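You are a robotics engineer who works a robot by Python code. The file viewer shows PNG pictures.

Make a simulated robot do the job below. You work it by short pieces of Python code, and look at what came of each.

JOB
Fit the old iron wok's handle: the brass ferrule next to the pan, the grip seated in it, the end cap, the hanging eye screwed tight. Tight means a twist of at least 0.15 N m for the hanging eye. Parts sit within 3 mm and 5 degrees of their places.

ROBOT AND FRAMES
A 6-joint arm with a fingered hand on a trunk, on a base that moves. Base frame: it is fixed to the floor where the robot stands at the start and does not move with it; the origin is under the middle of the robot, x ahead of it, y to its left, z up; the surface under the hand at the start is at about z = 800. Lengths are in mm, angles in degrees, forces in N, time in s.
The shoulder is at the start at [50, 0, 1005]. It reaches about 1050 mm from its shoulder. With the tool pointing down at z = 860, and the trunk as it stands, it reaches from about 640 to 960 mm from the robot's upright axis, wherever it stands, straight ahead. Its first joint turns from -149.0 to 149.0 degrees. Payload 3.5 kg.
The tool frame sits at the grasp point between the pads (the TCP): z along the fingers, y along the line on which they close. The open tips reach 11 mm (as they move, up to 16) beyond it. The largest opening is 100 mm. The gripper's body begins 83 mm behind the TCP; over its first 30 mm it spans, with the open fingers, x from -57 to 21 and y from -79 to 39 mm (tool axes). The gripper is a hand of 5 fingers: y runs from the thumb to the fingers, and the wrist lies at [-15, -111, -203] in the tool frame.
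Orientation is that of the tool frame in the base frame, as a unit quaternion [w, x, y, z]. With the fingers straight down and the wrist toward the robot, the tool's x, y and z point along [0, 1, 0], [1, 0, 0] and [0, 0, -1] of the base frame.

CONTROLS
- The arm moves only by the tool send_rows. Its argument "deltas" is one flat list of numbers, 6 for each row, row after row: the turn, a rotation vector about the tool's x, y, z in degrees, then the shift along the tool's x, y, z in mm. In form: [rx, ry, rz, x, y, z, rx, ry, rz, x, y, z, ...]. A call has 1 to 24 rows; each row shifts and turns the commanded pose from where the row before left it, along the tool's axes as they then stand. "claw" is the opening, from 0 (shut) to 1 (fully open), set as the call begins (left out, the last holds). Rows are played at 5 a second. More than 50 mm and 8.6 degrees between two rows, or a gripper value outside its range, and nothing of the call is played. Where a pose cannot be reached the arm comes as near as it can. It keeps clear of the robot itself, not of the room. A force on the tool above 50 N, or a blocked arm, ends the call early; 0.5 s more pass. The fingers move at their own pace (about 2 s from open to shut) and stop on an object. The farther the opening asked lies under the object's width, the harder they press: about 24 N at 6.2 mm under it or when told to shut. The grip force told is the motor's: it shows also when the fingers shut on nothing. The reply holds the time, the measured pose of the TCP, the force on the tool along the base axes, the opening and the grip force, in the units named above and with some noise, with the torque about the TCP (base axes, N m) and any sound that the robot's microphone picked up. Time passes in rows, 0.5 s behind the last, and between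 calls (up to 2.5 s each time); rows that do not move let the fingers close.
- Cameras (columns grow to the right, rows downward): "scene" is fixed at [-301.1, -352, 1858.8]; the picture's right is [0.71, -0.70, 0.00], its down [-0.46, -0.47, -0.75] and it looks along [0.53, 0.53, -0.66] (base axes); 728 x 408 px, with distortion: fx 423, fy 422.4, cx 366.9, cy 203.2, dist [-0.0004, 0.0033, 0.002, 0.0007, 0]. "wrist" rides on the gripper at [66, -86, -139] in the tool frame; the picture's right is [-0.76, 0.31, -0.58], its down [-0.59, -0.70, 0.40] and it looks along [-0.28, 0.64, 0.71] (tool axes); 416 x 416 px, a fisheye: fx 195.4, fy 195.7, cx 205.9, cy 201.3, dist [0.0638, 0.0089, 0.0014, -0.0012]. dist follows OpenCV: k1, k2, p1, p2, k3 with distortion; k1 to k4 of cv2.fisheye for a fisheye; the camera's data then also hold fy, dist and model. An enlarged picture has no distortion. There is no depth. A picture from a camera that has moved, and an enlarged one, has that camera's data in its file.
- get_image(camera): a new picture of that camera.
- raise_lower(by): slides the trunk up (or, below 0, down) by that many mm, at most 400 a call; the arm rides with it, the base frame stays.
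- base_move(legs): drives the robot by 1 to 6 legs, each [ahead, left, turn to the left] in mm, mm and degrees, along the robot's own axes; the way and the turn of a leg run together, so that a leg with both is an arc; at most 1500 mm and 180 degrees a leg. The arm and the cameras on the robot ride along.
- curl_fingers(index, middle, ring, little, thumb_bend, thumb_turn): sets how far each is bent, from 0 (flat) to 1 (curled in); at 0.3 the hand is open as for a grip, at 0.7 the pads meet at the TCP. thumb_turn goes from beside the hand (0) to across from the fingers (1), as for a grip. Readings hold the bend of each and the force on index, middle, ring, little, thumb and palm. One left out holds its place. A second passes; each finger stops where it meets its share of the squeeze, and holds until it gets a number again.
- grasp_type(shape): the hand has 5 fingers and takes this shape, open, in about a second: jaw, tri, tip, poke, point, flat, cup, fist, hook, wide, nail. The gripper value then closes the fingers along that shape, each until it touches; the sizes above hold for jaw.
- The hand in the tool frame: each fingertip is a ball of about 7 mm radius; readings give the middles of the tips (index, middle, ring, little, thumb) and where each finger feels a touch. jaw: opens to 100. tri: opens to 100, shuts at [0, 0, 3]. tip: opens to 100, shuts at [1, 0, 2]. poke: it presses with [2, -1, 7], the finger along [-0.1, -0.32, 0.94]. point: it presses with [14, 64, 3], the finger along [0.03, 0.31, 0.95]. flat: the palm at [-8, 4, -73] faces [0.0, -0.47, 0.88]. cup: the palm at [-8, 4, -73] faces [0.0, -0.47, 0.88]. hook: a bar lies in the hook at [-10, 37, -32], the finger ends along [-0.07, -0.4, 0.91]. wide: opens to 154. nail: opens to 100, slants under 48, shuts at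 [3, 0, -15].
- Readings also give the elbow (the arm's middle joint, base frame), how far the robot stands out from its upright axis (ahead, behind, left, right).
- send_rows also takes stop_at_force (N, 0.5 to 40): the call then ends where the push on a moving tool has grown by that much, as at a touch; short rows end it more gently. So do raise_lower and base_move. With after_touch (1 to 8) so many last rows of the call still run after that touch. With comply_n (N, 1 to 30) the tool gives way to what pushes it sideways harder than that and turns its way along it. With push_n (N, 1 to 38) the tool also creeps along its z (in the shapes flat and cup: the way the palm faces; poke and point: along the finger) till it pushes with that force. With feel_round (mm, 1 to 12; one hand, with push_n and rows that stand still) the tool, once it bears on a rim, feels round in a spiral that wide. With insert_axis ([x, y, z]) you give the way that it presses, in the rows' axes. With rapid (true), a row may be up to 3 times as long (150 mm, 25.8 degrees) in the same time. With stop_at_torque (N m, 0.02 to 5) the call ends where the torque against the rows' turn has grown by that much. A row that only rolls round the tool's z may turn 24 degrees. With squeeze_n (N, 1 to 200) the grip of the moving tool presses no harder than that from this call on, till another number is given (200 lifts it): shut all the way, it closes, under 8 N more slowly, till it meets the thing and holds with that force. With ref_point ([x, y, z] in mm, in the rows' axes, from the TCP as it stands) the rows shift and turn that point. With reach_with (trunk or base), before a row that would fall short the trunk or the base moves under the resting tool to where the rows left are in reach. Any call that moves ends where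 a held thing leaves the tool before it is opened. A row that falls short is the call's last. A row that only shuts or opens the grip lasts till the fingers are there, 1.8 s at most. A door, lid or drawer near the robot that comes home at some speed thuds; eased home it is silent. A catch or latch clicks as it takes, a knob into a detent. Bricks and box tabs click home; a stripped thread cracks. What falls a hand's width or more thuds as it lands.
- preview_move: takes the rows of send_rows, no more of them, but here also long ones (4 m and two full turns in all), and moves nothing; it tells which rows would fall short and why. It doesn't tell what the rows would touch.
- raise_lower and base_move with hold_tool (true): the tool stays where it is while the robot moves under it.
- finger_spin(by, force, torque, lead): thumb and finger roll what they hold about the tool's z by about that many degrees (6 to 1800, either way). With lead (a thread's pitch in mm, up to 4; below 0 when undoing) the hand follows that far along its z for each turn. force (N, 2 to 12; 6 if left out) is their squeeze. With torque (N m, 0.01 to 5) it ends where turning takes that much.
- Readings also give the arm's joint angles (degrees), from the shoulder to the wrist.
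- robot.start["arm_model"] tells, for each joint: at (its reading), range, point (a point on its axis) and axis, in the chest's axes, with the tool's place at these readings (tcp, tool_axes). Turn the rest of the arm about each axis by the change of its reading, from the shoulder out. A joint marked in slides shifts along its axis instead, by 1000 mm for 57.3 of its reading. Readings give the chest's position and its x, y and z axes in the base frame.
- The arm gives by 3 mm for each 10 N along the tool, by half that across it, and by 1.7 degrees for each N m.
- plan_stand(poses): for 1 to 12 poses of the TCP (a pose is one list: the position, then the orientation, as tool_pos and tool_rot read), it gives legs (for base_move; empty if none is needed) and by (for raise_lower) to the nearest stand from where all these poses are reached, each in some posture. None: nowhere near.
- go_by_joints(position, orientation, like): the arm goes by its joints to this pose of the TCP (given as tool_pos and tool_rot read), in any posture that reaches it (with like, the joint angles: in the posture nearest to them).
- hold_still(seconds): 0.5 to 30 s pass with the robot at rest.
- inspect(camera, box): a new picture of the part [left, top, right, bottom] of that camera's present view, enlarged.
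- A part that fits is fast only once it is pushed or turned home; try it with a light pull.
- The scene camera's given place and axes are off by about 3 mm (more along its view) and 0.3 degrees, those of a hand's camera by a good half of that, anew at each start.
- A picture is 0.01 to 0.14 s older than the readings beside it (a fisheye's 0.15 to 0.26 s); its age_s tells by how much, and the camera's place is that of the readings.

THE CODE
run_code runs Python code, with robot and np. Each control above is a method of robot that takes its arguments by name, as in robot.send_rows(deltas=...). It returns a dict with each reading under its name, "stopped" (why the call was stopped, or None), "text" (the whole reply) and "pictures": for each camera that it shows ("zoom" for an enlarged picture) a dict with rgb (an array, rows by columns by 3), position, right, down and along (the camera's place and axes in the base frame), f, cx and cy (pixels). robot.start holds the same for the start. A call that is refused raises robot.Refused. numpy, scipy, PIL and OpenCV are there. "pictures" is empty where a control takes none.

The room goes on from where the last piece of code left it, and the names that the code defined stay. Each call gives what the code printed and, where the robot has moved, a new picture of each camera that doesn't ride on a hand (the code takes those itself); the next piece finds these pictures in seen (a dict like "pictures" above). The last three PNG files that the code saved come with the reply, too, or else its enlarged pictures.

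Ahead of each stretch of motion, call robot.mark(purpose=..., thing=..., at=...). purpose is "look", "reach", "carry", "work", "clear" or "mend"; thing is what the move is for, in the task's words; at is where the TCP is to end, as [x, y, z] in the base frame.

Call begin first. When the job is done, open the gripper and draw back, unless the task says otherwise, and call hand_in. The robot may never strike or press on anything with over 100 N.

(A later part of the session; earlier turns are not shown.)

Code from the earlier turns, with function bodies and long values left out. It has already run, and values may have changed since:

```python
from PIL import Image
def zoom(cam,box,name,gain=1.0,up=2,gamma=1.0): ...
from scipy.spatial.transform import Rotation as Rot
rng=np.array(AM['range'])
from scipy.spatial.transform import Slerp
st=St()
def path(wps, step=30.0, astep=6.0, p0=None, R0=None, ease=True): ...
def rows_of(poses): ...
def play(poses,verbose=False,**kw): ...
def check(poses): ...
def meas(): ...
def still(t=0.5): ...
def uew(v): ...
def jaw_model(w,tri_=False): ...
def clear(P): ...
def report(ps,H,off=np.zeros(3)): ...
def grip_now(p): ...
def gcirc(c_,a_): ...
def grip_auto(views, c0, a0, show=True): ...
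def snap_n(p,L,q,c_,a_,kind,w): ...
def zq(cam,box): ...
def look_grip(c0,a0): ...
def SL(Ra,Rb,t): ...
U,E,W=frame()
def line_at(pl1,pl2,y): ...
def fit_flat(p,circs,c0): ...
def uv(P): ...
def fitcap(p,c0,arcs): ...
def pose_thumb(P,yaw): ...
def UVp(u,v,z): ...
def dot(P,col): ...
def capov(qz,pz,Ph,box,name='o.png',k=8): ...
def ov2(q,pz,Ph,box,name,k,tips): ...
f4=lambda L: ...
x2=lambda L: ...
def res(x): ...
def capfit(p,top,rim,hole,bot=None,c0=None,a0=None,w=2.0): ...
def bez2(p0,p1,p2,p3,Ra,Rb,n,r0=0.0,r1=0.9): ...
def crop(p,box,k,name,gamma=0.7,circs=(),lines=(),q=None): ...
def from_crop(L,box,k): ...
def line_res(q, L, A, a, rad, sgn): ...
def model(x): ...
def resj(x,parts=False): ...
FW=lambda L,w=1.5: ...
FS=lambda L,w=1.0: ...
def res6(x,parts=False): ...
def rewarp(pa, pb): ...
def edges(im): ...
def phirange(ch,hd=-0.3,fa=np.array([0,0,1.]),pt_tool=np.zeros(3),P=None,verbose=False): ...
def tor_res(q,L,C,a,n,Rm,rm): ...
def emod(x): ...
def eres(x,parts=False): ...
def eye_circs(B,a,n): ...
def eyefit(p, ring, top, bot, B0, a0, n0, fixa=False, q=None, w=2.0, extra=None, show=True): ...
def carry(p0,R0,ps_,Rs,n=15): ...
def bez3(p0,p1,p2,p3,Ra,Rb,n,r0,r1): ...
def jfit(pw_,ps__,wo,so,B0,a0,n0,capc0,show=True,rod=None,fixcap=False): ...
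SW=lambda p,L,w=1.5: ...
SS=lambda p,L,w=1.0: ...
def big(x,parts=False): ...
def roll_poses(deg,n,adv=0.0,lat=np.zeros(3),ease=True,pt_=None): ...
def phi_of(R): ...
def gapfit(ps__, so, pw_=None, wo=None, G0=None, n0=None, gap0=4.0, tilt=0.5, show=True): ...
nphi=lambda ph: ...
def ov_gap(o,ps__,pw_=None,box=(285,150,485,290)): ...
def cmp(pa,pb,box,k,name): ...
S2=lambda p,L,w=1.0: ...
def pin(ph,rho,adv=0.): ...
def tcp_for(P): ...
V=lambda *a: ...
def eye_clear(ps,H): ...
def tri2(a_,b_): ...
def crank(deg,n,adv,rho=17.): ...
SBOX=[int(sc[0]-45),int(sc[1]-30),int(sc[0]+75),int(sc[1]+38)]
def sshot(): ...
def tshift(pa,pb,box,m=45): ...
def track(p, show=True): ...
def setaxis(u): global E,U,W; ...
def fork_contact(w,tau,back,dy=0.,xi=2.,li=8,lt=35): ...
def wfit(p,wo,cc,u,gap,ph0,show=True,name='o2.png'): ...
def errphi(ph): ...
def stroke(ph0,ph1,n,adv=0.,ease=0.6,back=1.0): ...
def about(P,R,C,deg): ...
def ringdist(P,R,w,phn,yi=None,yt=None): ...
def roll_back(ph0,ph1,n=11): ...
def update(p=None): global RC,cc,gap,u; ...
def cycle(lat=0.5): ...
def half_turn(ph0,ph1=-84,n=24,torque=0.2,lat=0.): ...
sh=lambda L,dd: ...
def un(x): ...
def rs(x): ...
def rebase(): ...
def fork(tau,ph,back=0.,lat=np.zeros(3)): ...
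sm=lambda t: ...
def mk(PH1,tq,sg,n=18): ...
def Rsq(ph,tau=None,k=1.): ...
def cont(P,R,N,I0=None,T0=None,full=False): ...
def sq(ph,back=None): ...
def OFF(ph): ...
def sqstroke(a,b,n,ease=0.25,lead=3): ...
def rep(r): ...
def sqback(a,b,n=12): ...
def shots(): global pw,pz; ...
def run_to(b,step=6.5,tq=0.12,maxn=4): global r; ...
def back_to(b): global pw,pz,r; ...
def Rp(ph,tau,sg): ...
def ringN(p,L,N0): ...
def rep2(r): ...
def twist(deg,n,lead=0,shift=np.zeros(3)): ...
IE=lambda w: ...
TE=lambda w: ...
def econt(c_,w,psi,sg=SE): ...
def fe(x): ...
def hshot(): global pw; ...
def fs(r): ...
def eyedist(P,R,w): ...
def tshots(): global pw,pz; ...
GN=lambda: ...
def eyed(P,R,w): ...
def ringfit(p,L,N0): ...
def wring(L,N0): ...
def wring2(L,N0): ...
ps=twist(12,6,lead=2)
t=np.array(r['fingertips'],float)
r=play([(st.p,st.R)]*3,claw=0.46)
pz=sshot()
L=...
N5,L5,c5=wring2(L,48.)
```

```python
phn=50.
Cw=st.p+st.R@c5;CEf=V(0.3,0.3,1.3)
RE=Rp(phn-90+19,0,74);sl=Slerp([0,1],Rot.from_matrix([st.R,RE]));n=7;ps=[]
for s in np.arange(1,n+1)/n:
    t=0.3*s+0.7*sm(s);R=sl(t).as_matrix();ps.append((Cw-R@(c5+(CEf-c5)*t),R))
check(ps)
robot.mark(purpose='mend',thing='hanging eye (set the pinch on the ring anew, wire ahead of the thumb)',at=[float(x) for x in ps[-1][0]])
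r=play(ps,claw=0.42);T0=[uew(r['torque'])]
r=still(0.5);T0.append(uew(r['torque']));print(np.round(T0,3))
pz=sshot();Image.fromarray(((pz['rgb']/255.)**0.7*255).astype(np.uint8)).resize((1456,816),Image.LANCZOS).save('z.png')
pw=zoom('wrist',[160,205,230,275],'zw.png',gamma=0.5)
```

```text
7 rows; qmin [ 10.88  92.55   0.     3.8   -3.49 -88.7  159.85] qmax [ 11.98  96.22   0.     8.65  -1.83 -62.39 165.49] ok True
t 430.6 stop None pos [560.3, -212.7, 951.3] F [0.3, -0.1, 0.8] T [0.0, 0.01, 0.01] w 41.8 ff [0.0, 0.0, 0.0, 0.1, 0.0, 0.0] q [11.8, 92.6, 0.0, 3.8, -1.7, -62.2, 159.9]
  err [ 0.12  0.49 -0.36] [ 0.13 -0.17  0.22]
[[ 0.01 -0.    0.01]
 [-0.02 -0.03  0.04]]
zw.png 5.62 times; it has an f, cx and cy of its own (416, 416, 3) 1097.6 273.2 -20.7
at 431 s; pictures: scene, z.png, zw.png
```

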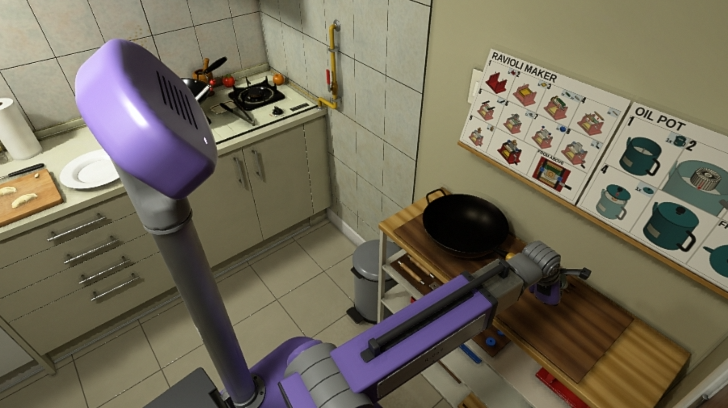

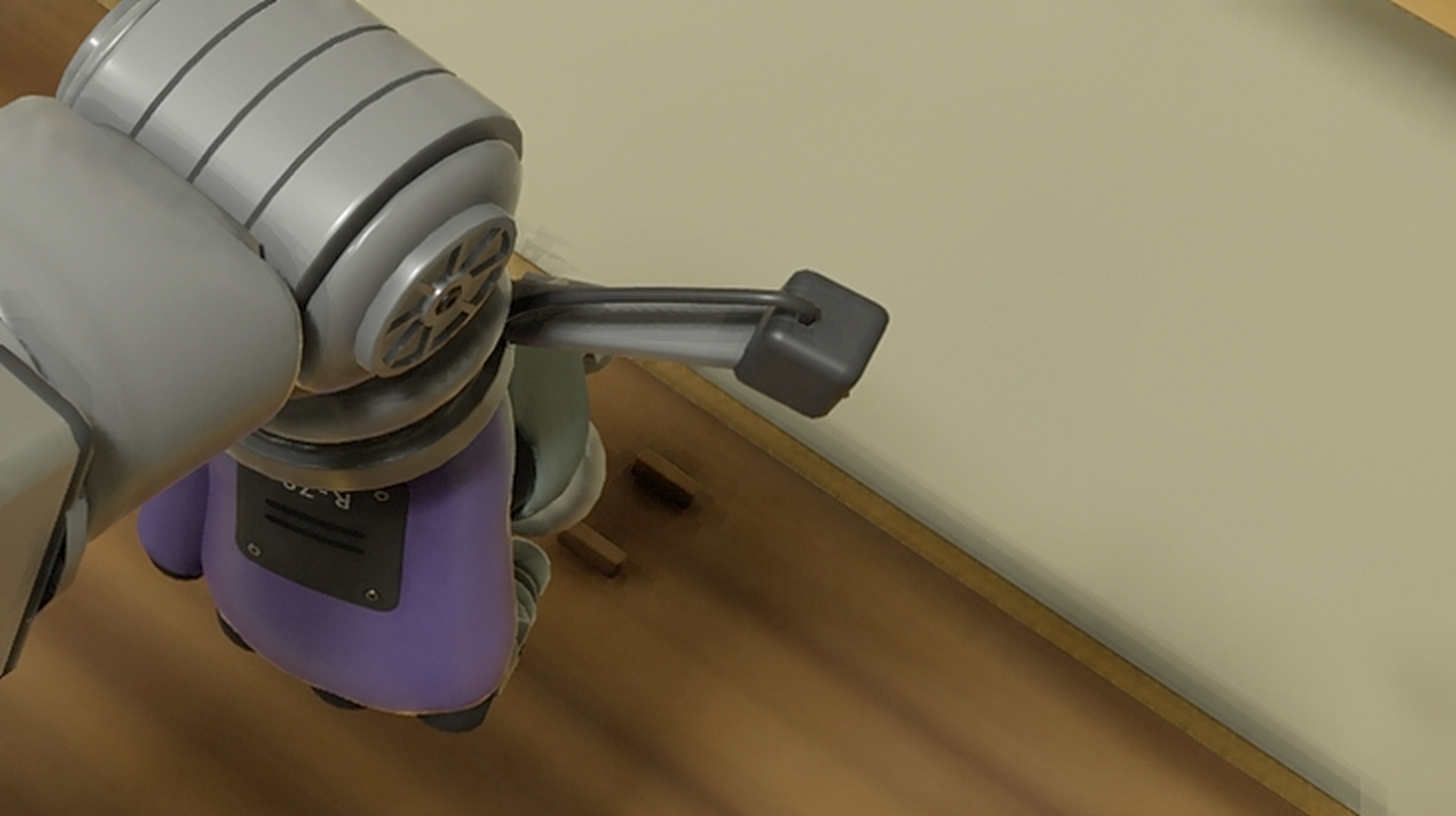

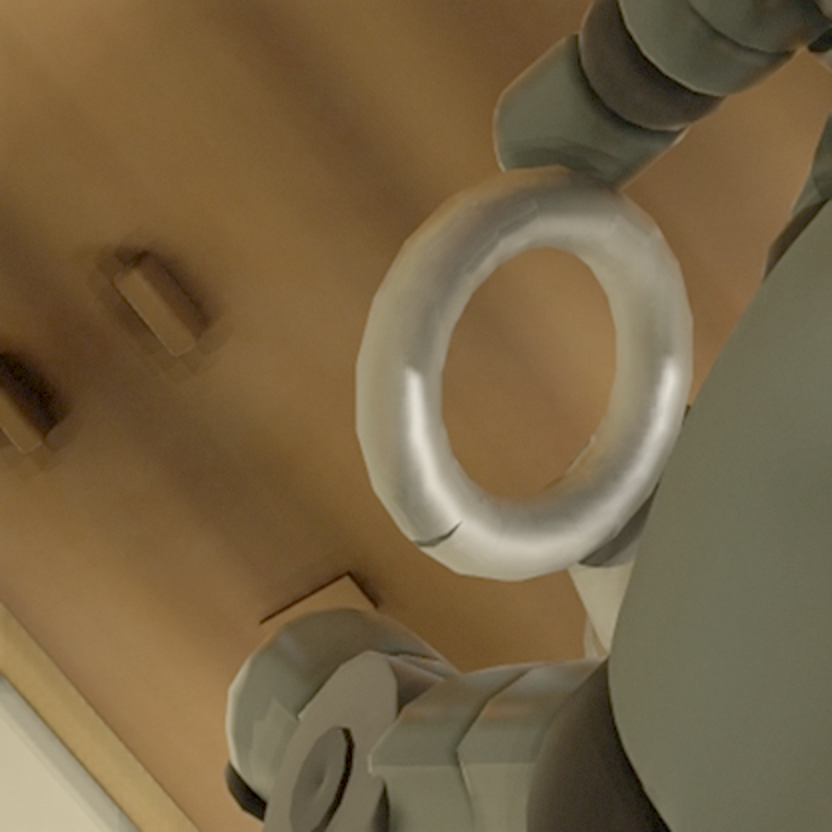

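```python
L=[(500,175),(455,197),(410,238),(375,295),(358,360),(358,425),(375,490),(415,545),(465,575),(520,580),(650,218),(680,265),(692,330),(688,395),(545,247),(505,262),(468,302),(446,355),(444,415),(462,470),(505,500),(585,263),(610,305),(616,360),(605,425)]
N6,L6,c6=wring2(L,50.)
tt=RE.T@np.cross(U,RE[:,1]);tt*=np.sign(tt[2]);psi=phi_of(meas()[1])-(N6-90)
print('t',tt.round(2),'psi %.1f'%psi,'thumb wire t %.2f'%(c6@tt+13*np.sin(np.radians(psi))))
```

```text
N 50.6 hand phi -21.0 rms 0.65 ring in tool [-0.08  1.24 -2.43]
t [ 0.28 -0.    0.96] psi 18.3 thumb wire t 1.74
at 431 s; pictures: none, as the robot has not moved
```

```python
dp=st.R@(c6-V(0.3,0.3,1.4))
pw0=pw
r=play([(st.p+0.6*dp,st.R),(st.p+dp,st.R),(st.p+dp,st.R)],claw=0.37);r=still(0.5);T0.append(uew(r['torque']))
pw=zoom('wrist',[160,205,230,275],'zw.png',gamma=0.5)
d,s=tshift(pw0,pw,(175,110,335,280));print(d,s)
N7,L7,c7=wring2([(x+2*d[0],y+2*d[1]) for x,y in L6],50.)
N7,L7,c7=wring2(L7,50.)
psi=phi_of(meas()[1])-(N7-90);print('psi %.1f'%psi,'thumb wire t %.2f'%(c7@tt+13*np.sin(np.radians(psi))))
```

```text
t 431.8 stop None pos [556.1, -212.6, 952.7] F [0.7, 1.0, -1.1] T [0.02, 0.0, -0.02] w 36.9 ff [0.1, 0.0, 0.0, 0.0, 0.0, 0.0] q [11.8, 92.8, 0.0, 3.6, -1.9, -62.5, 160.0]
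  err [-0.19  0.44  0.36] [-0.01  0.04  0.1 ]
zw.png 5.62 times; it has an f, cx and cy of its own (416, 416, 3) 1097.6 273.2 -20.7
[-9.47  0.17] 0.9768837094306946
N 50.8 hand phi -21.0 rms 0.75 ring in tool [0.03 1.87 0.41]
N 50.8 hand phi -21.0 rms 0.75 ring in tool [0.03 1.87 0.4 ]
psi 18.1 thumb wire t 4.45
at 432 s; pictures: scene, zw.png
```

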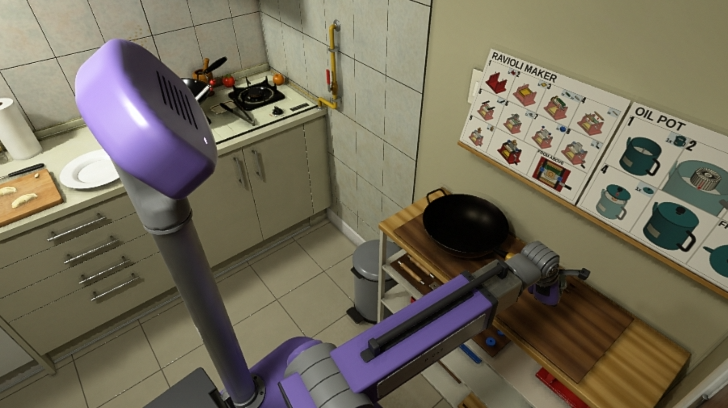

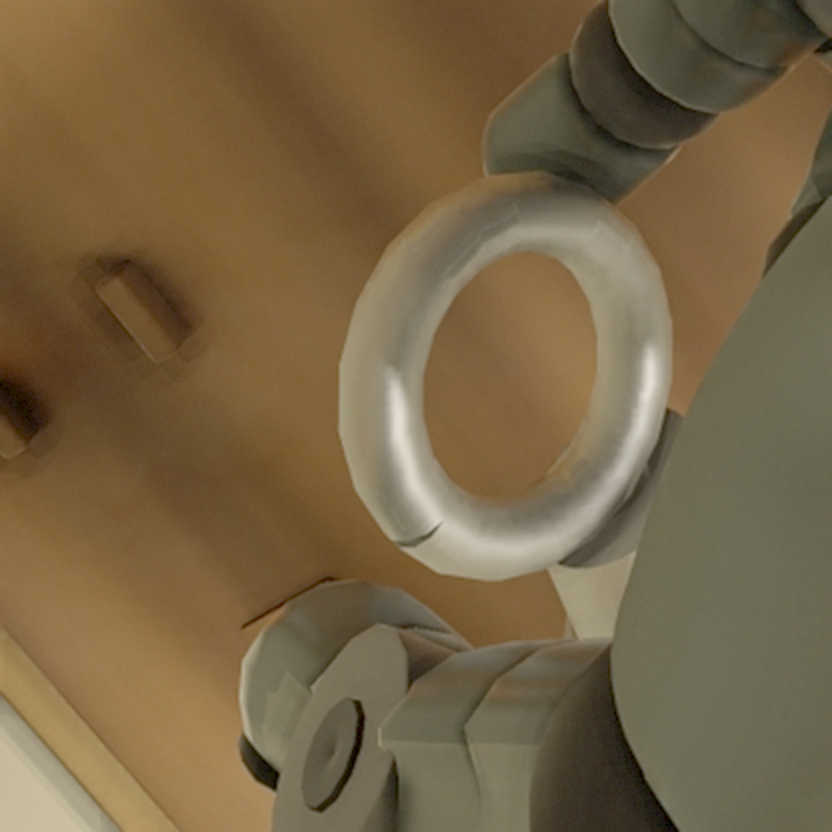

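```python
def nrm(r):
    t=np.array(r['fingertips'],float)
    if r.get('touch') and r['touch'][0] and r['touch'][4]:
        a,b=np.array(r['touch'][0])-t[0],np.array(r['touch'][4])-t[4];print('  normals',a.round(1),b.round(1),'thumb tilt %.0f'%np.degrees(np.arctan2(b@tt,b[1])))
dp=st.R@V(-0.4,1.2,-1.4)
robot.mark(purpose='work',thing='hanging eye (pinch the ring by its edges and screw it tight)',at=[float(x) for x in st.p+dp])
r=play([(st.p+dp,st.R)]*7,claw=0.18,squeeze_n=8);rep2(r);nrm(r)
r=still(0.5);rep2(r);nrm(r)
pw=zoom('wrist',[160,205,230,275],'zw.png',gamma=0.5)
```

```text
t 434.2 stop None pos [554.0, -211.6, 951.3] F [-0.6, 0.7, 0.0] T [0.0, -0.08, 0.01] w 22.8 ff [8.0, 0.1, 0.0, 0.0, 7.0, 0.0] q [11.9, 92.6, 0.0, 3.5, -1.8, -62.3, 159.9]
  err [-0.49  1.32 -0.47] [-0.03 -0.08  0.01]
  w 22.8 grip 8.5 ff [8.0, 0.1, 0.0, 0.0, 7.0, 0.0] 
  tips [[0.6, 16.7, 3.7], [-8.1, -16.4, -44.8], [-22.8, -20.1, -52.0], [-31.0, -17.9, -61.5], [0.2, -22.1, 2.3]] 
  touch [[1.8, 13.4, -6.8], None, None, None, [0.2, -17.0, 2.7]] 
  F [ 0.56 -0.71  0.18] T [-0.08  0.01 -0.01] phi -20.9 ['mean force: [-0.21, 0.16, 0.12]']
  normals [  1.2  -3.3 -10.5] [0.  5.1 0.4] thumb tilt 4
  w 22.8 grip 8.1 ff [8.1, 0.0, 0.0, 0.1, 7.0, 0.1] 
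  tips [[0.6, 16.7, 3.7], [-8.4, -14.4, -48.5], [-23.0, -20.4, -54.0], [-32.0, -16.5, -62.0], [0.2, -22.1, 2.3]] 
  touch [[1.4, 13.9, -6.7], None, None, None, [0.2, -16.3, 2.7]] 
  F [-0.83 -0.59  0.26] T [-0.07  0.02 -0.02] phi -20.9 ['mean force: [-0.38, 0.64, -0.31]']
  normals [  0.8  -2.8 -10.4] [0.  5.8 0.4] thumb tilt 4
zw.png 5.62 times; it has an f, cx and cy of its own (416, 416, 3) 1097.6 273.2 -20.7
at 435 s; pictures: scene, zw.png
```

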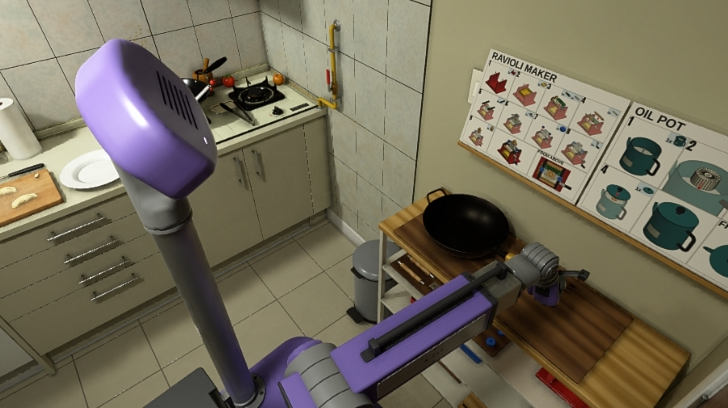

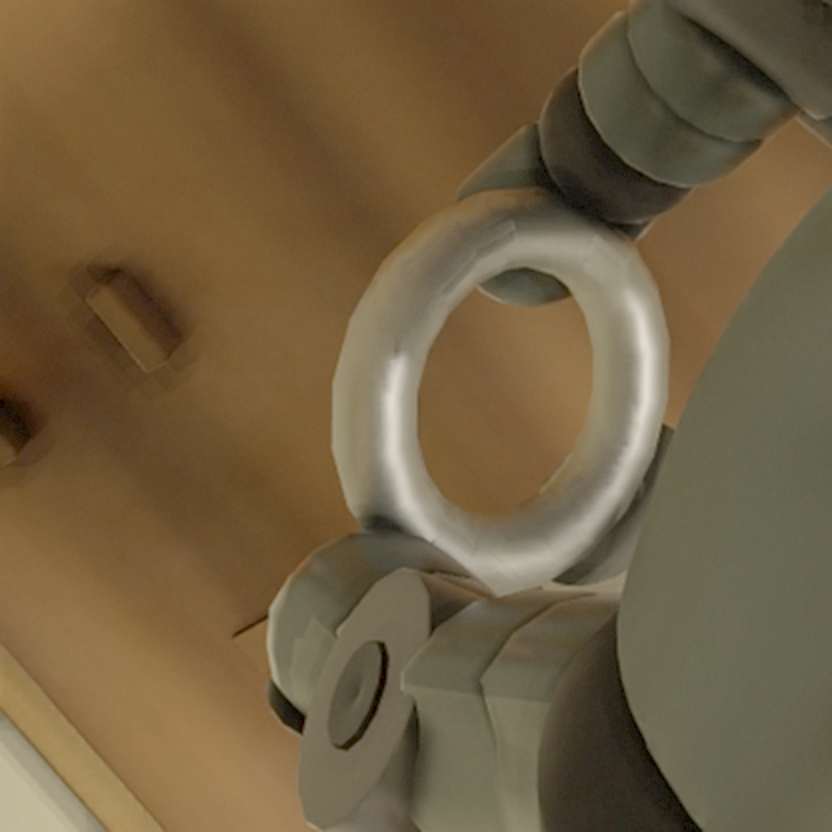

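```python
dp=st.R@(-2.4*tt)
r=play([(st.p,st.R),(st.p,st.R),(st.p+dp,st.R),(st.p+dp,st.R)],claw=0.36)
r=play([(st.p,st.R)]*6,claw=0.18,squeeze_n=8);rep2(r);nrm(r)
r=still(0.5);rep2(r);nrm(r)
pw=zoom('wrist',[160,205,230,275],'zw.png',gamma=0.5)
```

```text
t 436.6 stop None pos [551.8, -211.5, 952.3] F [-0.6, -0.4, 0.1] T [0.02, 0.01, 0.0] w 39.0 ff [0.1, 0.0, 0.1, 0.0, 0.0, 0.1] q [11.9, 92.8, 0.0, 3.4, -1.9, -62.6, 160.0]
  err [-0.53  0.77 -0.29] [-0.07 -0.03  0.07]
t 438.9 stop None pos [551.8, -211.2, 952.4] F [0.1, 1.7, 0.7] T [-0.04, -0.03, 0.01] w 24.4 ff [5.5, 0.0, 0.0, 0.0, 6.4, 0.1] q [11.9, 92.7, 0.0, 3.3, -1.8, -62.4, 160.0]
  err [-0.53  1.07 -0.19] [ 0.01 -0.09  0.11]
  w 24.4 grip 7.3 ff [5.5, 0.0, 0.0, 0.0, 6.4, 0.1] 
  tips [[0.6, 20.8, 3.5], [-8.3, -16.6, -49.2], [-22.9, -19.2, -54.2], [-32.0, -16.7, -61.5], [0.7, -20.2, 3.1]] 
  touch [[1.9, 15.5, -3.3], None, None, None, [1.0, -13.7, 4.3]] 
  F [ 1.39 -0.19  1.19] T [-0.04 -0.03 -0.  ] phi -20.9 ['mean force: [0.16, 0.33, 0.39]']
  normals [ 1.3 -5.3 -6.8] [0.3 6.5 1.2] thumb tilt 11
  w 28.5 grip 8.5 ff [6.6, 0.1, 0.0, 0.0, 7.4, 0.0] 
  tips [[-0.3, 20.5, 2.9], [-8.3, -16.6, -49.2], [-23.8, -19.1, -55.1], [-32.0, -16.7, -61.5], [-0.6, -18.5, 3.2]] 
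  touch [[2.6, 16.6, -5.0], None, None, None, [1.5, -13.0, 3.1]] 
  F [ 0.86 -0.88  0.49] T [-0.06  0.04 -0.03] phi -20.8 ['mean force: [0.26, 0.85, 0.88]']
  normals [ 2.9 -3.9 -7.9] [ 2.1  5.5 -0.1] thumb tilt 5
zw.png 5.62 times; it has an f, cx and cy of its own (416, 416, 3) 1097.6 273.2 -20.7
at 439 s; pictures: scene, zw.png
```

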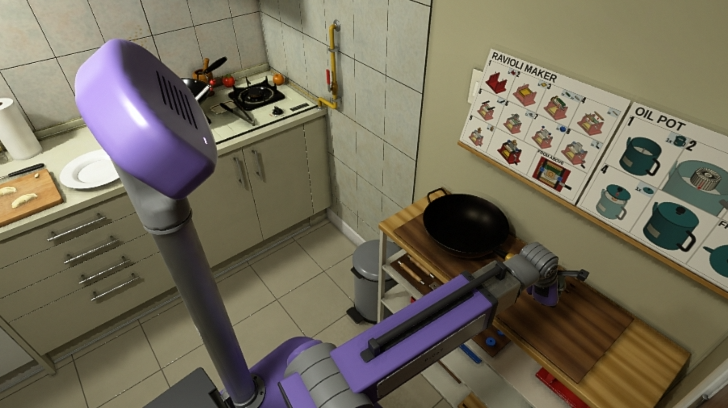

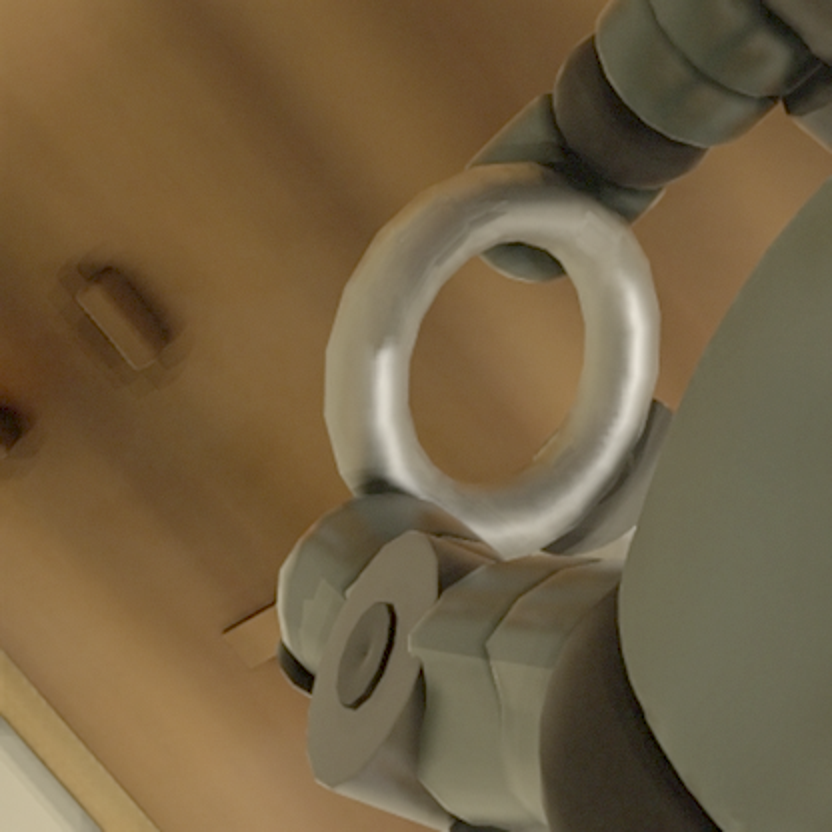

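```python
for sqn in (13,18):
    r=play([(st.p,st.R)]*3,claw=0.15,squeeze_n=sqn);rep2(r);nrm(r)
    t=np.array(r['fingertips'],float)
    if r['stopped'] or not r.get('touch') or not r['touch'][4] or (np.array(r['touch'][4])-t[4])@tt<-1.2: break
pw=zoom('wrist',[160,205,230,275],'zw.png',gamma=0.5)
```

```text
t 440.1 stop None pos [553.4, -210.9, 953.0] F [0.9, 1.8, 0.6] T [0.04, -0.11, 0.0] w 26.3 ff [11.2, 0.0, 0.0, 0.0, 11.8, 0.1] q [11.9, 92.7, 0.0, 3.3, -1.8, -62.3, 160.0]
  err [1.07 1.37 0.41] [-0.   -0.18  0.13]
  w 26.3 grip 12.7 ff [11.2, 0.0, 0.0, 0.0, 11.8, 0.1] 
  tips [[0.6, 18.8, 4.0], [-8.3, -16.6, -49.2], [-23.8, -19.1, -55.1], [-32.0, -16.7, -61.5], [-0.6, -18.5, 3.2]] 
  touch [[2.3, 15.8, -4.5], None, None, None, [1.1, -14.4, 3.9]] 
  F [1.65 0.58 1.17] T [-0.1   0.06 -0.03] phi -20.8 ['mean force: [0.27, 0.61, 0.79]']
  normals [ 1.7 -3.  -8.5] [1.7 4.1 0.7] thumb tilt 16
t 440.8 stop None pos [553.6, -210.5, 952.9] F [0.5, 3.2, -0.2] T [0.09, -0.21, -0.01] w 25.9 ff [16.6, 0.1, 0.0, 0.1, 16.9, 0.0] q [11.8, 92.7, 0.0, 3.3, -1.7, -62.2, 160.0]
  err [1.27 1.77 0.31] [ 0.02 -0.27 -0.04]
  w 25.9 grip 17.9 ff [16.6, 0.1, 0.0, 0.1, 16.9, 0.0] 
  tips [[3.1, 17.5, 2.7], [-8.3, -16.6, -49.2], [-23.8, -19.1, -55.1], [-32.0, -16.7, -61.5], [-0.6, -18.5, 3.2]] 
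  touch [[4.1, 15.0, -4.5], None, None, None, [1.2, -14.6, 4.4]] 
  F [ 3.14 -0.05  0.81] T [-0.18  0.12 -0.07] phi -20.8 ['mean force: [0.28, 1.89, 0.37]']
  normals [ 1.  -2.5 -7.2] [1.8 3.9 1.2] thumb tilt 23
zw.png 5.62 times; it has an f, cx and cy of its own (416, 416, 3) 1097.6 273.2 -20.7
at 441 s; pictures: scene, zw.png
```

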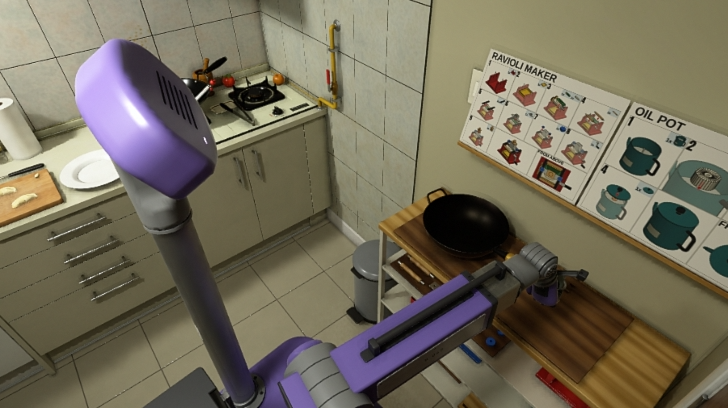

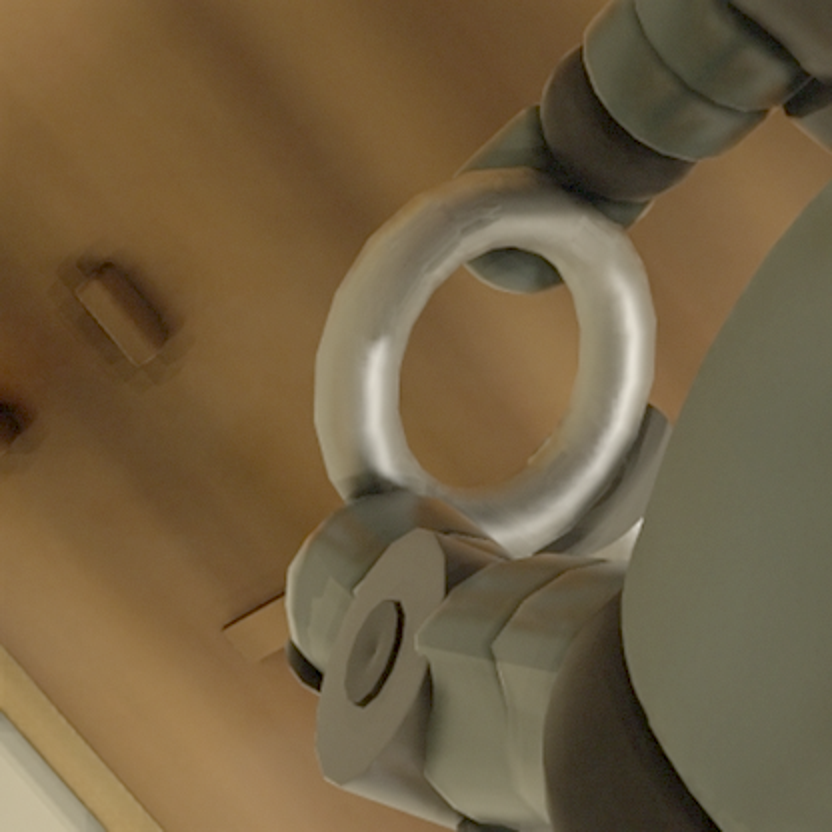

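```python
CR=V(2.0,0.2,0.2)
ps=twist(7.5,5,lead=0)
r=play(ps,claw=0.15,squeeze_n=20,stop_at_torque=0.1);rep2(r);nrm(r)
TT_=[uew(r['torque'])[0]]
pw=zoom('wrist',[160,205,230,275],'zw.png',gamma=0.5)
```

```text
t 442.5 stop None pos [553.4, -211.1, 952.7] F [0.1, 0.1, 0.4] T [0.03, -0.22, 0.07] w 24.4 ff [19.5, 0.0, 0.0, 0.1, 19.8, 0.1] q [11.2, 94.2, 0.0, 4.7, -3.3, -70.8, 162.9]
  err [1.   1.16 0.04] [-0.08 -0.47 -0.1 ]
  w 24.4 grip 19.9 ff [19.5, 0.0, 0.0, 0.1, 19.8, 0.1] 
  tips [[0.5, 17.9, 2.7], [-8.3, -16.6, -49.2], [-23.8, -19.1, -55.1], [-32.0, -16.7, -61.5], [0.0, -17.9, 2.7]] 
  touch [[1.8, 16.1, -5.3], None, None, None, [1.8, -14.0, 3.8]] 
  F [-0.01  0.08  0.42] T [-0.22  0.07  0.  ] phi -28.1 []
  normals [ 1.3 -1.8 -8. ] [1.8 3.9 1.1] thumb tilt 22
zw.png 5.62 times; it has an f, cx and cy of its own (416, 416, 3) 1097.6 273.2 -20.7
at 443 s; pictures: scene, zw.png
```

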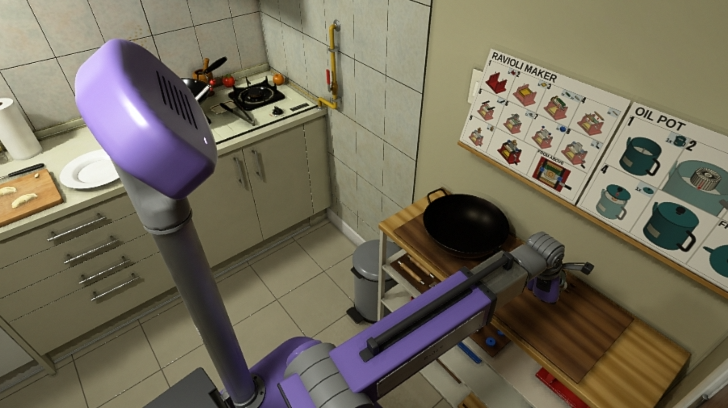

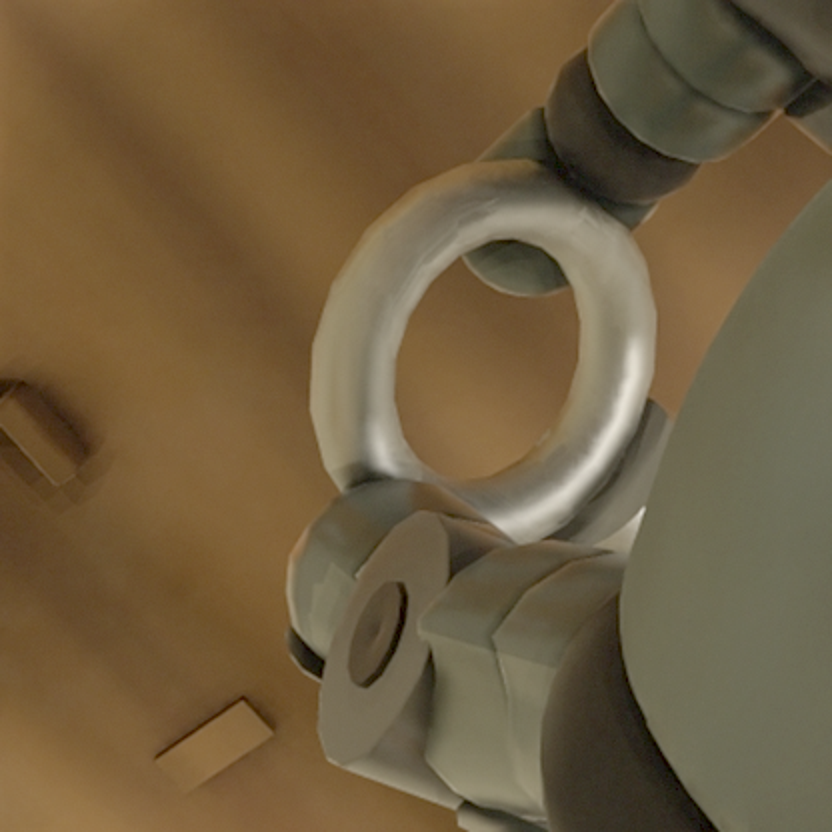

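```python
r=still(1.0);rep2(r);nrm(r);print(r['text'])
p=sshot()
from PIL import Image
Image.fromarray(p['rgb']).save('s_now.png')
w=robot.get_image(camera='wrist')['pictures']['wrist']
Image.fromarray(w['rgb']).resize((832,832),Image.LANCZOS).save('w_now.png')
```

```text
w 24.4 grip 19.7 ff [19.5, 0.0, 0.1, 0.0, 19.8, 0.1] 
  tips [[0.5, 17.9, 2.7], [-8.3, -16.6, -49.2], [-23.8, -19.1, -55.1], [-32.0, -16.7, -61.5], [0.0, -17.9, 2.7]] 
  touch [[1.1, 16.5, -5.2], None, None, None, [1.8, -14.2, 4.2]] 
  F [-0.03 -0.63  0.41] T [-0.24  0.07  0.01] phi -28.1 ['mean force: [-0.43, 0.42, 0.75]']
  normals [ 0.6 -1.4 -7.9] [1.8 3.7 1.5] thumb tilt 28
time: 443.5
tool_pos: [553.4, -211.0, 952.7]
tool_rot: [-0.306, 0.666, -0.56, 0.386]
wrist_force: [-0.6, 0.2, 0.4]
mean force: [-0.43, 0.42, 0.75]
torque: [0.03, -0.24, 0.08]
grip_width: 24.4
finger_force: 19.7
shape: tip
bend: [0.62, 1.0, 1.0, 1.0, 0.61, 1.0]
finger forces: [19.5, 0.0, 0.1, 0.0, 19.8, 0.1]
fingertips: [[0.5, 17.9, 2.7], [-8.3, -16.6, -49.2], [-23.8, -19.1, -55.1], [-32.0, -16.7, -61.5], [0.0, -17.9, 2.7]]
touch: [[1.1, 16.5, -5.2], -, -, -, [1.8, -14.2, 4.2]]
joint angles: [11.2, 94.2, 0.0, 4.7, -3.3, -70.8, 162.9]
elbow: [337.6, -150.9, 1142.5]
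trunk travel left (down, up): [-602.0, 108.0]
robot x, y, heading: [-163.3, -59.0, -0.2]
stands out: [743.0, 341.0, 310.0, 310.0]
chest position: [-164.7, -58.5, 1106.3]
chest axes: [[1.0, -0.0034, -0.0006], [0.0034, 1.0, -0.0004], [0.0006, 0.0004, 1.0]]
at 444 s; pictures: scene, s_now.png, w_now.png
```

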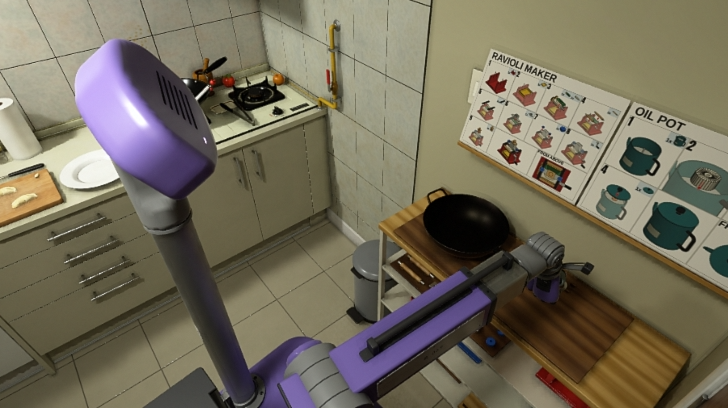

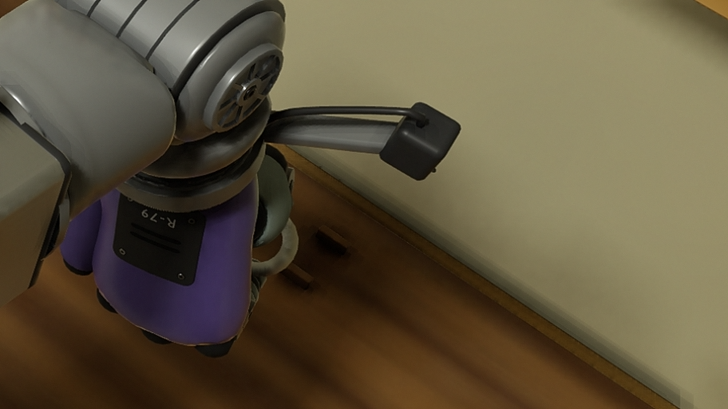

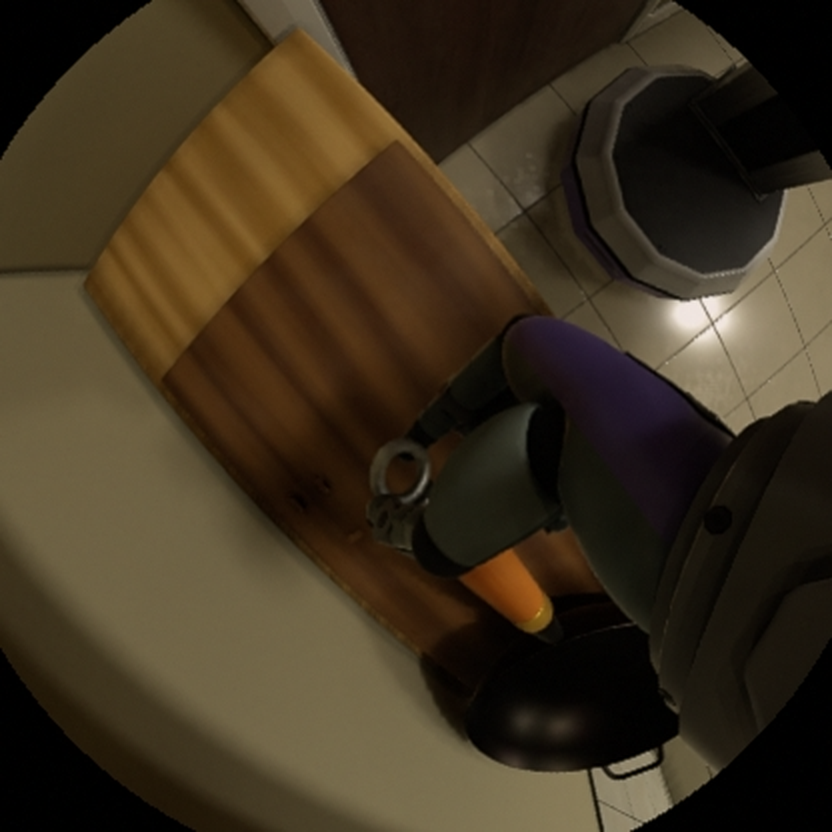

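```python
Ts=[]
for i in range(5):
    r=still(0.5);Ts.append(uew(r['torque']))
print(np.round(Ts,3),'mean',np.mean(Ts,0).round(3))
print(rng)
rebase()
z_=st.R[:,2]
p1=st.p-45*z_-5*U
p2=st.p-75*z_-70*U+np.array([0,0,10.])
p3=st.p-70*z_-190*np.array([U[0],U[1],0])/np.hypot(U[0],U[1])+np.array([0,0,40.])
print(p1,p2,p3)
ps=path([(p1,st.R),(p2,st.R),(p3,st.R)],step=25)
Q=check(ps)
report(ps,jaw_model(60,True))
```

```text
[[-0.26  0.02 -0.01]
 [-0.24  0.05  0.02]
 [-0.25  0.02 -0.05]
 [-0.21  0.07  0.  ]
 [-0.2   0.06 -0.03]] mean [-0.23  0.04 -0.01]
[[-147.  147.]
 [  38.  138.]
 [   0.    0.]
 [   0.   19.]
 [-164.  164.]
 [-115.  115.]
 [-172.  172.]]
[ 514.21 -214.56  977.81] [ 478.1  -274.72 1023.54] [ 461.37 -396.48 1029.3 ]
13 rows; qmin [ 11.45  94.76   0.     2.35  -3.29 -79.68 140.91] qmax [ 32.69 102.53   0.     4.59   5.25 -71.85 162.45] ok True
        ['wok', 'handle', 'mat', 'wall', 'ledge', 'eye', 'side']
 fingers [196.  45. 105. 222. 165.  88. 104.] [ 0  0  0  0  0  0 12]
   thumb [224.  35. 168. 186. 116.  80. 118.] [ 0  0  0  0  0  0 12]
    body [209.  89. 139. 273. 162.  73. 106.] [ 0  0  0  0  0  0 12]
   wrist [269. 154. 250. 274. 162.  47. 112.] [ 0  0  0  0  0  0 12]
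     cam [325. 194. 291. 262. 149.  78.  60.] [ 0  0  0  0  0  0 12]
at 446 s; pictures: scene
```

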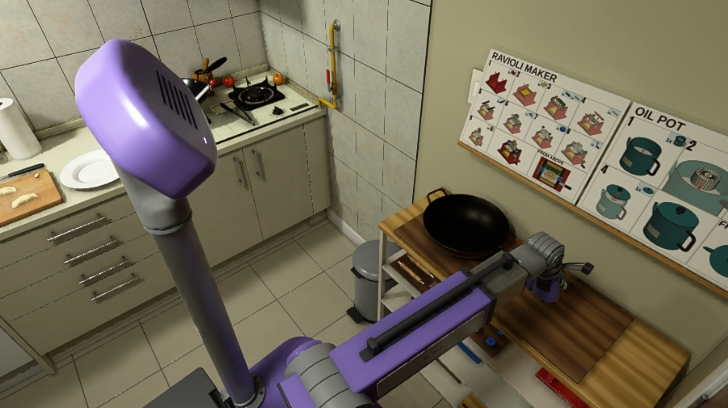

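```python
Uh=np.array([U[0],U[1],0])/np.hypot(U[0],U[1])
p3=st.p-80*z_-160*Uh+np.array([0,0,30.])
robot.mark(purpose='clear',thing='hanging eye',at=[float(x) for x in p3])
r=robot.send_rows(deltas=[0.]*18,claw=0.5);st.r=r
rep2(r);print(r['text'])
w=robot.get_image(camera='wrist')['pictures']['wrist']
Image.fromarray(w['rgb']).resize((832,832),Image.LANCZOS).save('w_now.png')
p=sshot();Image.fromarray(p['rgb']).save('s_now.png')
```

```text
  w 50.1 grip 0.0 ff [0.0, 0.1, 0.1, 0.0, 0.1, 0.1] 
  tips [[0.2, 31.9, 3.1], [-9.3, -11.8, -33.0], [-22.8, -16.0, -40.6], [-32.8, -15.4, -48.8], [-0.3, -32.5, 3.3]] 
  touch None 
  F [ 0.42 -0.58  0.03] T [ 0.01 -0.03  0.02] phi -28.4 ['mean force: [-0.06, -0.13, 0.32]']
time: 448.1
tool_pos: [553.3, -211.2, 951.8]
tool_rot: [-0.304, 0.667, -0.561, 0.384]
wrist_force: [-0.5, 0.5, -0.1]
mean force: [-0.06, -0.13, 0.32]
torque: [-0.03, 0.02, 0.02]
grip_width: 50.1
finger_force: 0.0
shape: tip
bend: [0.49, 0.91, 0.94, 0.96, 0.49, 1.0]
finger forces: [0.0, 0.1, 0.1, 0.0, 0.1, 0.1]
fingertips: [[0.2, 31.9, 3.1], [-9.3, -11.8, -33.0], [-22.8, -16.0, -40.6], [-32.8, -15.4, -48.8], [-0.3, -32.5, 3.3]]
joint angles: [11.1, 94.3, 0.0, 4.8, -3.4, -71.2, 163.0]
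elbow: [336.2, -150.7, 1142.5]
joints allow a turn about the tool's z of: [20.0, -90.0]
trunk travel left (down, up): [-602.0, 108.0]
robot x, y, heading: [-163.3, -59.0, -0.2]
stands out: [751.0, 341.0, 310.0, 310.0]
chest position: [-164.6, -58.6, 1106.3]
chest axes: [[1.0, -0.0034, -0.0007], [0.0034, 1.0, -0.0004], [0.0007, 0.0004, 1.0]]
at 448 s; pictures: scene, w_now.png, s_now.png
```

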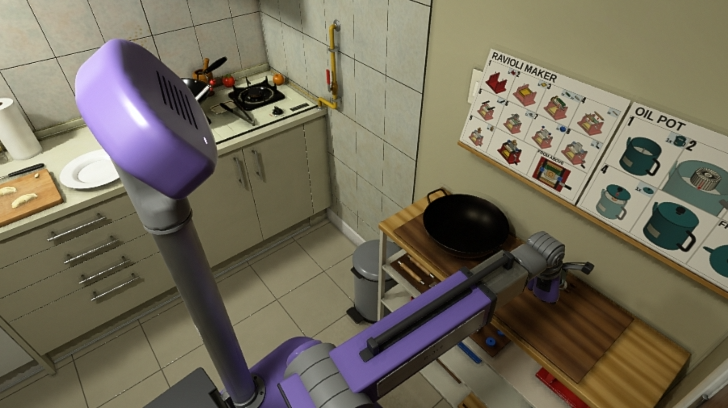

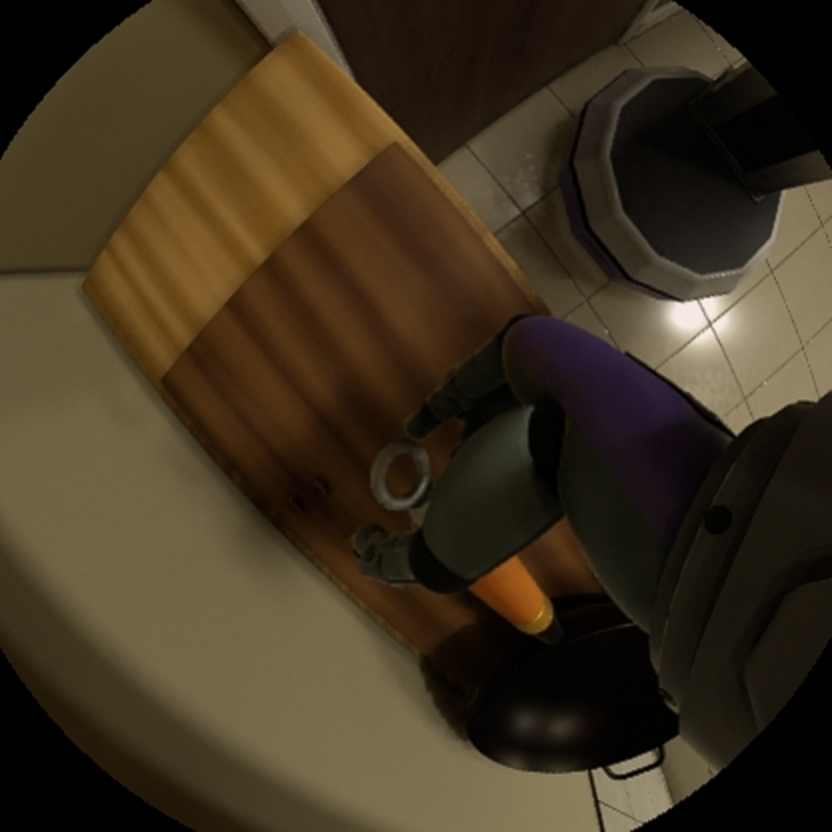

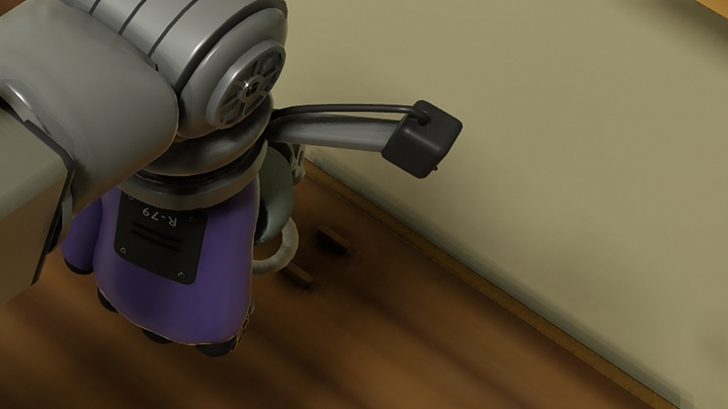

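```python
T0=[]
for i in range(5):
    r=still(0.5);T0.append(uew(r['torque']))
print(np.round(T0,3),'mean',np.mean(T0,0).round(3),'net',(np.mean(Ts,0)-np.mean(T0,0)).round(3))
st.p,st.R=meas()
z_=st.R[:,2]
p1=st.p-45*z_-5*U
p2=st.p-75*z_-65*U+np.array([0,0,5.])
p3=st.p-80*z_-160*Uh+np.array([0,0,30.])
ps=path([(p1,st.R),(p2,st.R),(p3,st.R)],step=25)
Q=check(ps);report(ps,jaw_model(100,True))
print(robot.preview_move(deltas=rows_of(ps))['text'])
```

```text
[[-0.03  0.    0.03]
 [ 0.03  0.02 -0.  ]
 [-0.01 -0.01 -0.02]
 [-0.01 -0.01  0.01]
 [ 0.01  0.04  0.01]] mean [-0.    0.01  0.01] net [-0.23  0.04 -0.02]
12 rows; qmin [ 11.48  94.63   0.     2.2   -3.24 -79.22 143.4 ] qmax [ 30.22 102.02   0.     4.47   4.36 -71.64 162.49] ok True
        ['wok', 'handle', 'mat', 'wall', 'ledge', 'eye', 'side']
 fingers [195.  47.  87. 232. 166.  88. 131.] [ 0  0  0  0  0  0 11]
   thumb [226.  45. 184. 176.  98.  80. 147.] [ 0  0  0  0  0  0 11]
    body [208.  88. 138. 273. 162.  73. 135.] [ 0  0  0  0  0  0 11]
   wrist [268. 153. 249. 275. 162.  47. 141.] [ 0  0  0  0  0  0 11]
     cam [325. 193. 290. 262. 149.  78.  89.] [ 0  0  0  0  0  0 11]
every row is in reach
fingertips at the last pose, as now bent (base frame): [[444.0, -373.0, 995.0], [434.0, -355.0, 1049.0], [428.0, -340.0, 1054.0], [421.0, -330.0, 1057.0], [476.0, -361.0, 1050.0]]
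at 451 s; pictures: scene
```

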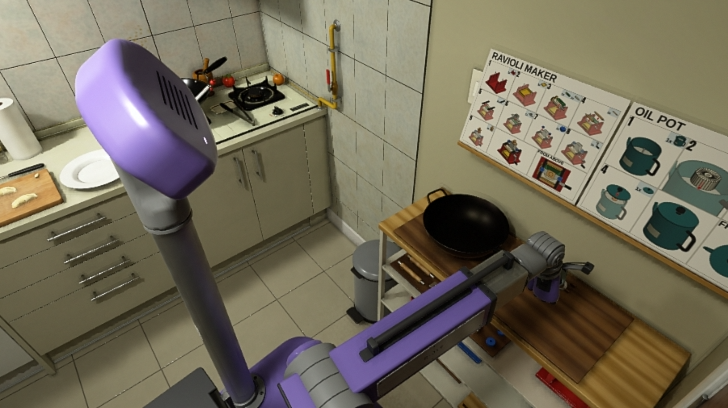

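```python
robot.mark(purpose='clear',thing='hanging eye',at=[float(x) for x in p3])
r=play(ps,claw=0.7);rep2(r)
p=sshot();Image.fromarray(p['rgb']).save('s_now.png')
w=robot.get_image(camera='wrist')['pictures']['wrist']
Image.fromarray(w['rgb']).resize((832,832),Image.LANCZOS).save('w_now.png')
print(SBOX)
```

```text
t 453.5 stop None pos [456.7, -366.7, 1023.5] F [0.4, -0.2, -0.1] T [0.04, 0.01, -0.01] w 60.8 ff [0.0, 0.0, 0.0, 0.1, 0.1, 0.1] q [30.1, 102.2, 0.0, 3.4, 4.4, -79.3, 143.6]
  err [-1.08  0.14  0.1 ] [ 0.08 -0.06  0.04]
  w 60.8 grip 0.0 ff [0.0, 0.0, 0.0, 0.1, 0.1, 0.1] 
  tips [[0.0, 42.0, 3.3], [-8.9, -12.6, -32.1], [-22.8, -16.0, -40.6], [-32.8, -15.4, -48.8], [-0.8, -42.3, 3.7]] 
  touch None 
  F [-0.09  0.43 -0.13] T [ 0.02  0.04 -0.  ] phi -28.4 []
[518, 245, 638, 313]
at 454 s; pictures: scene, s_now.png, w_now.png
```

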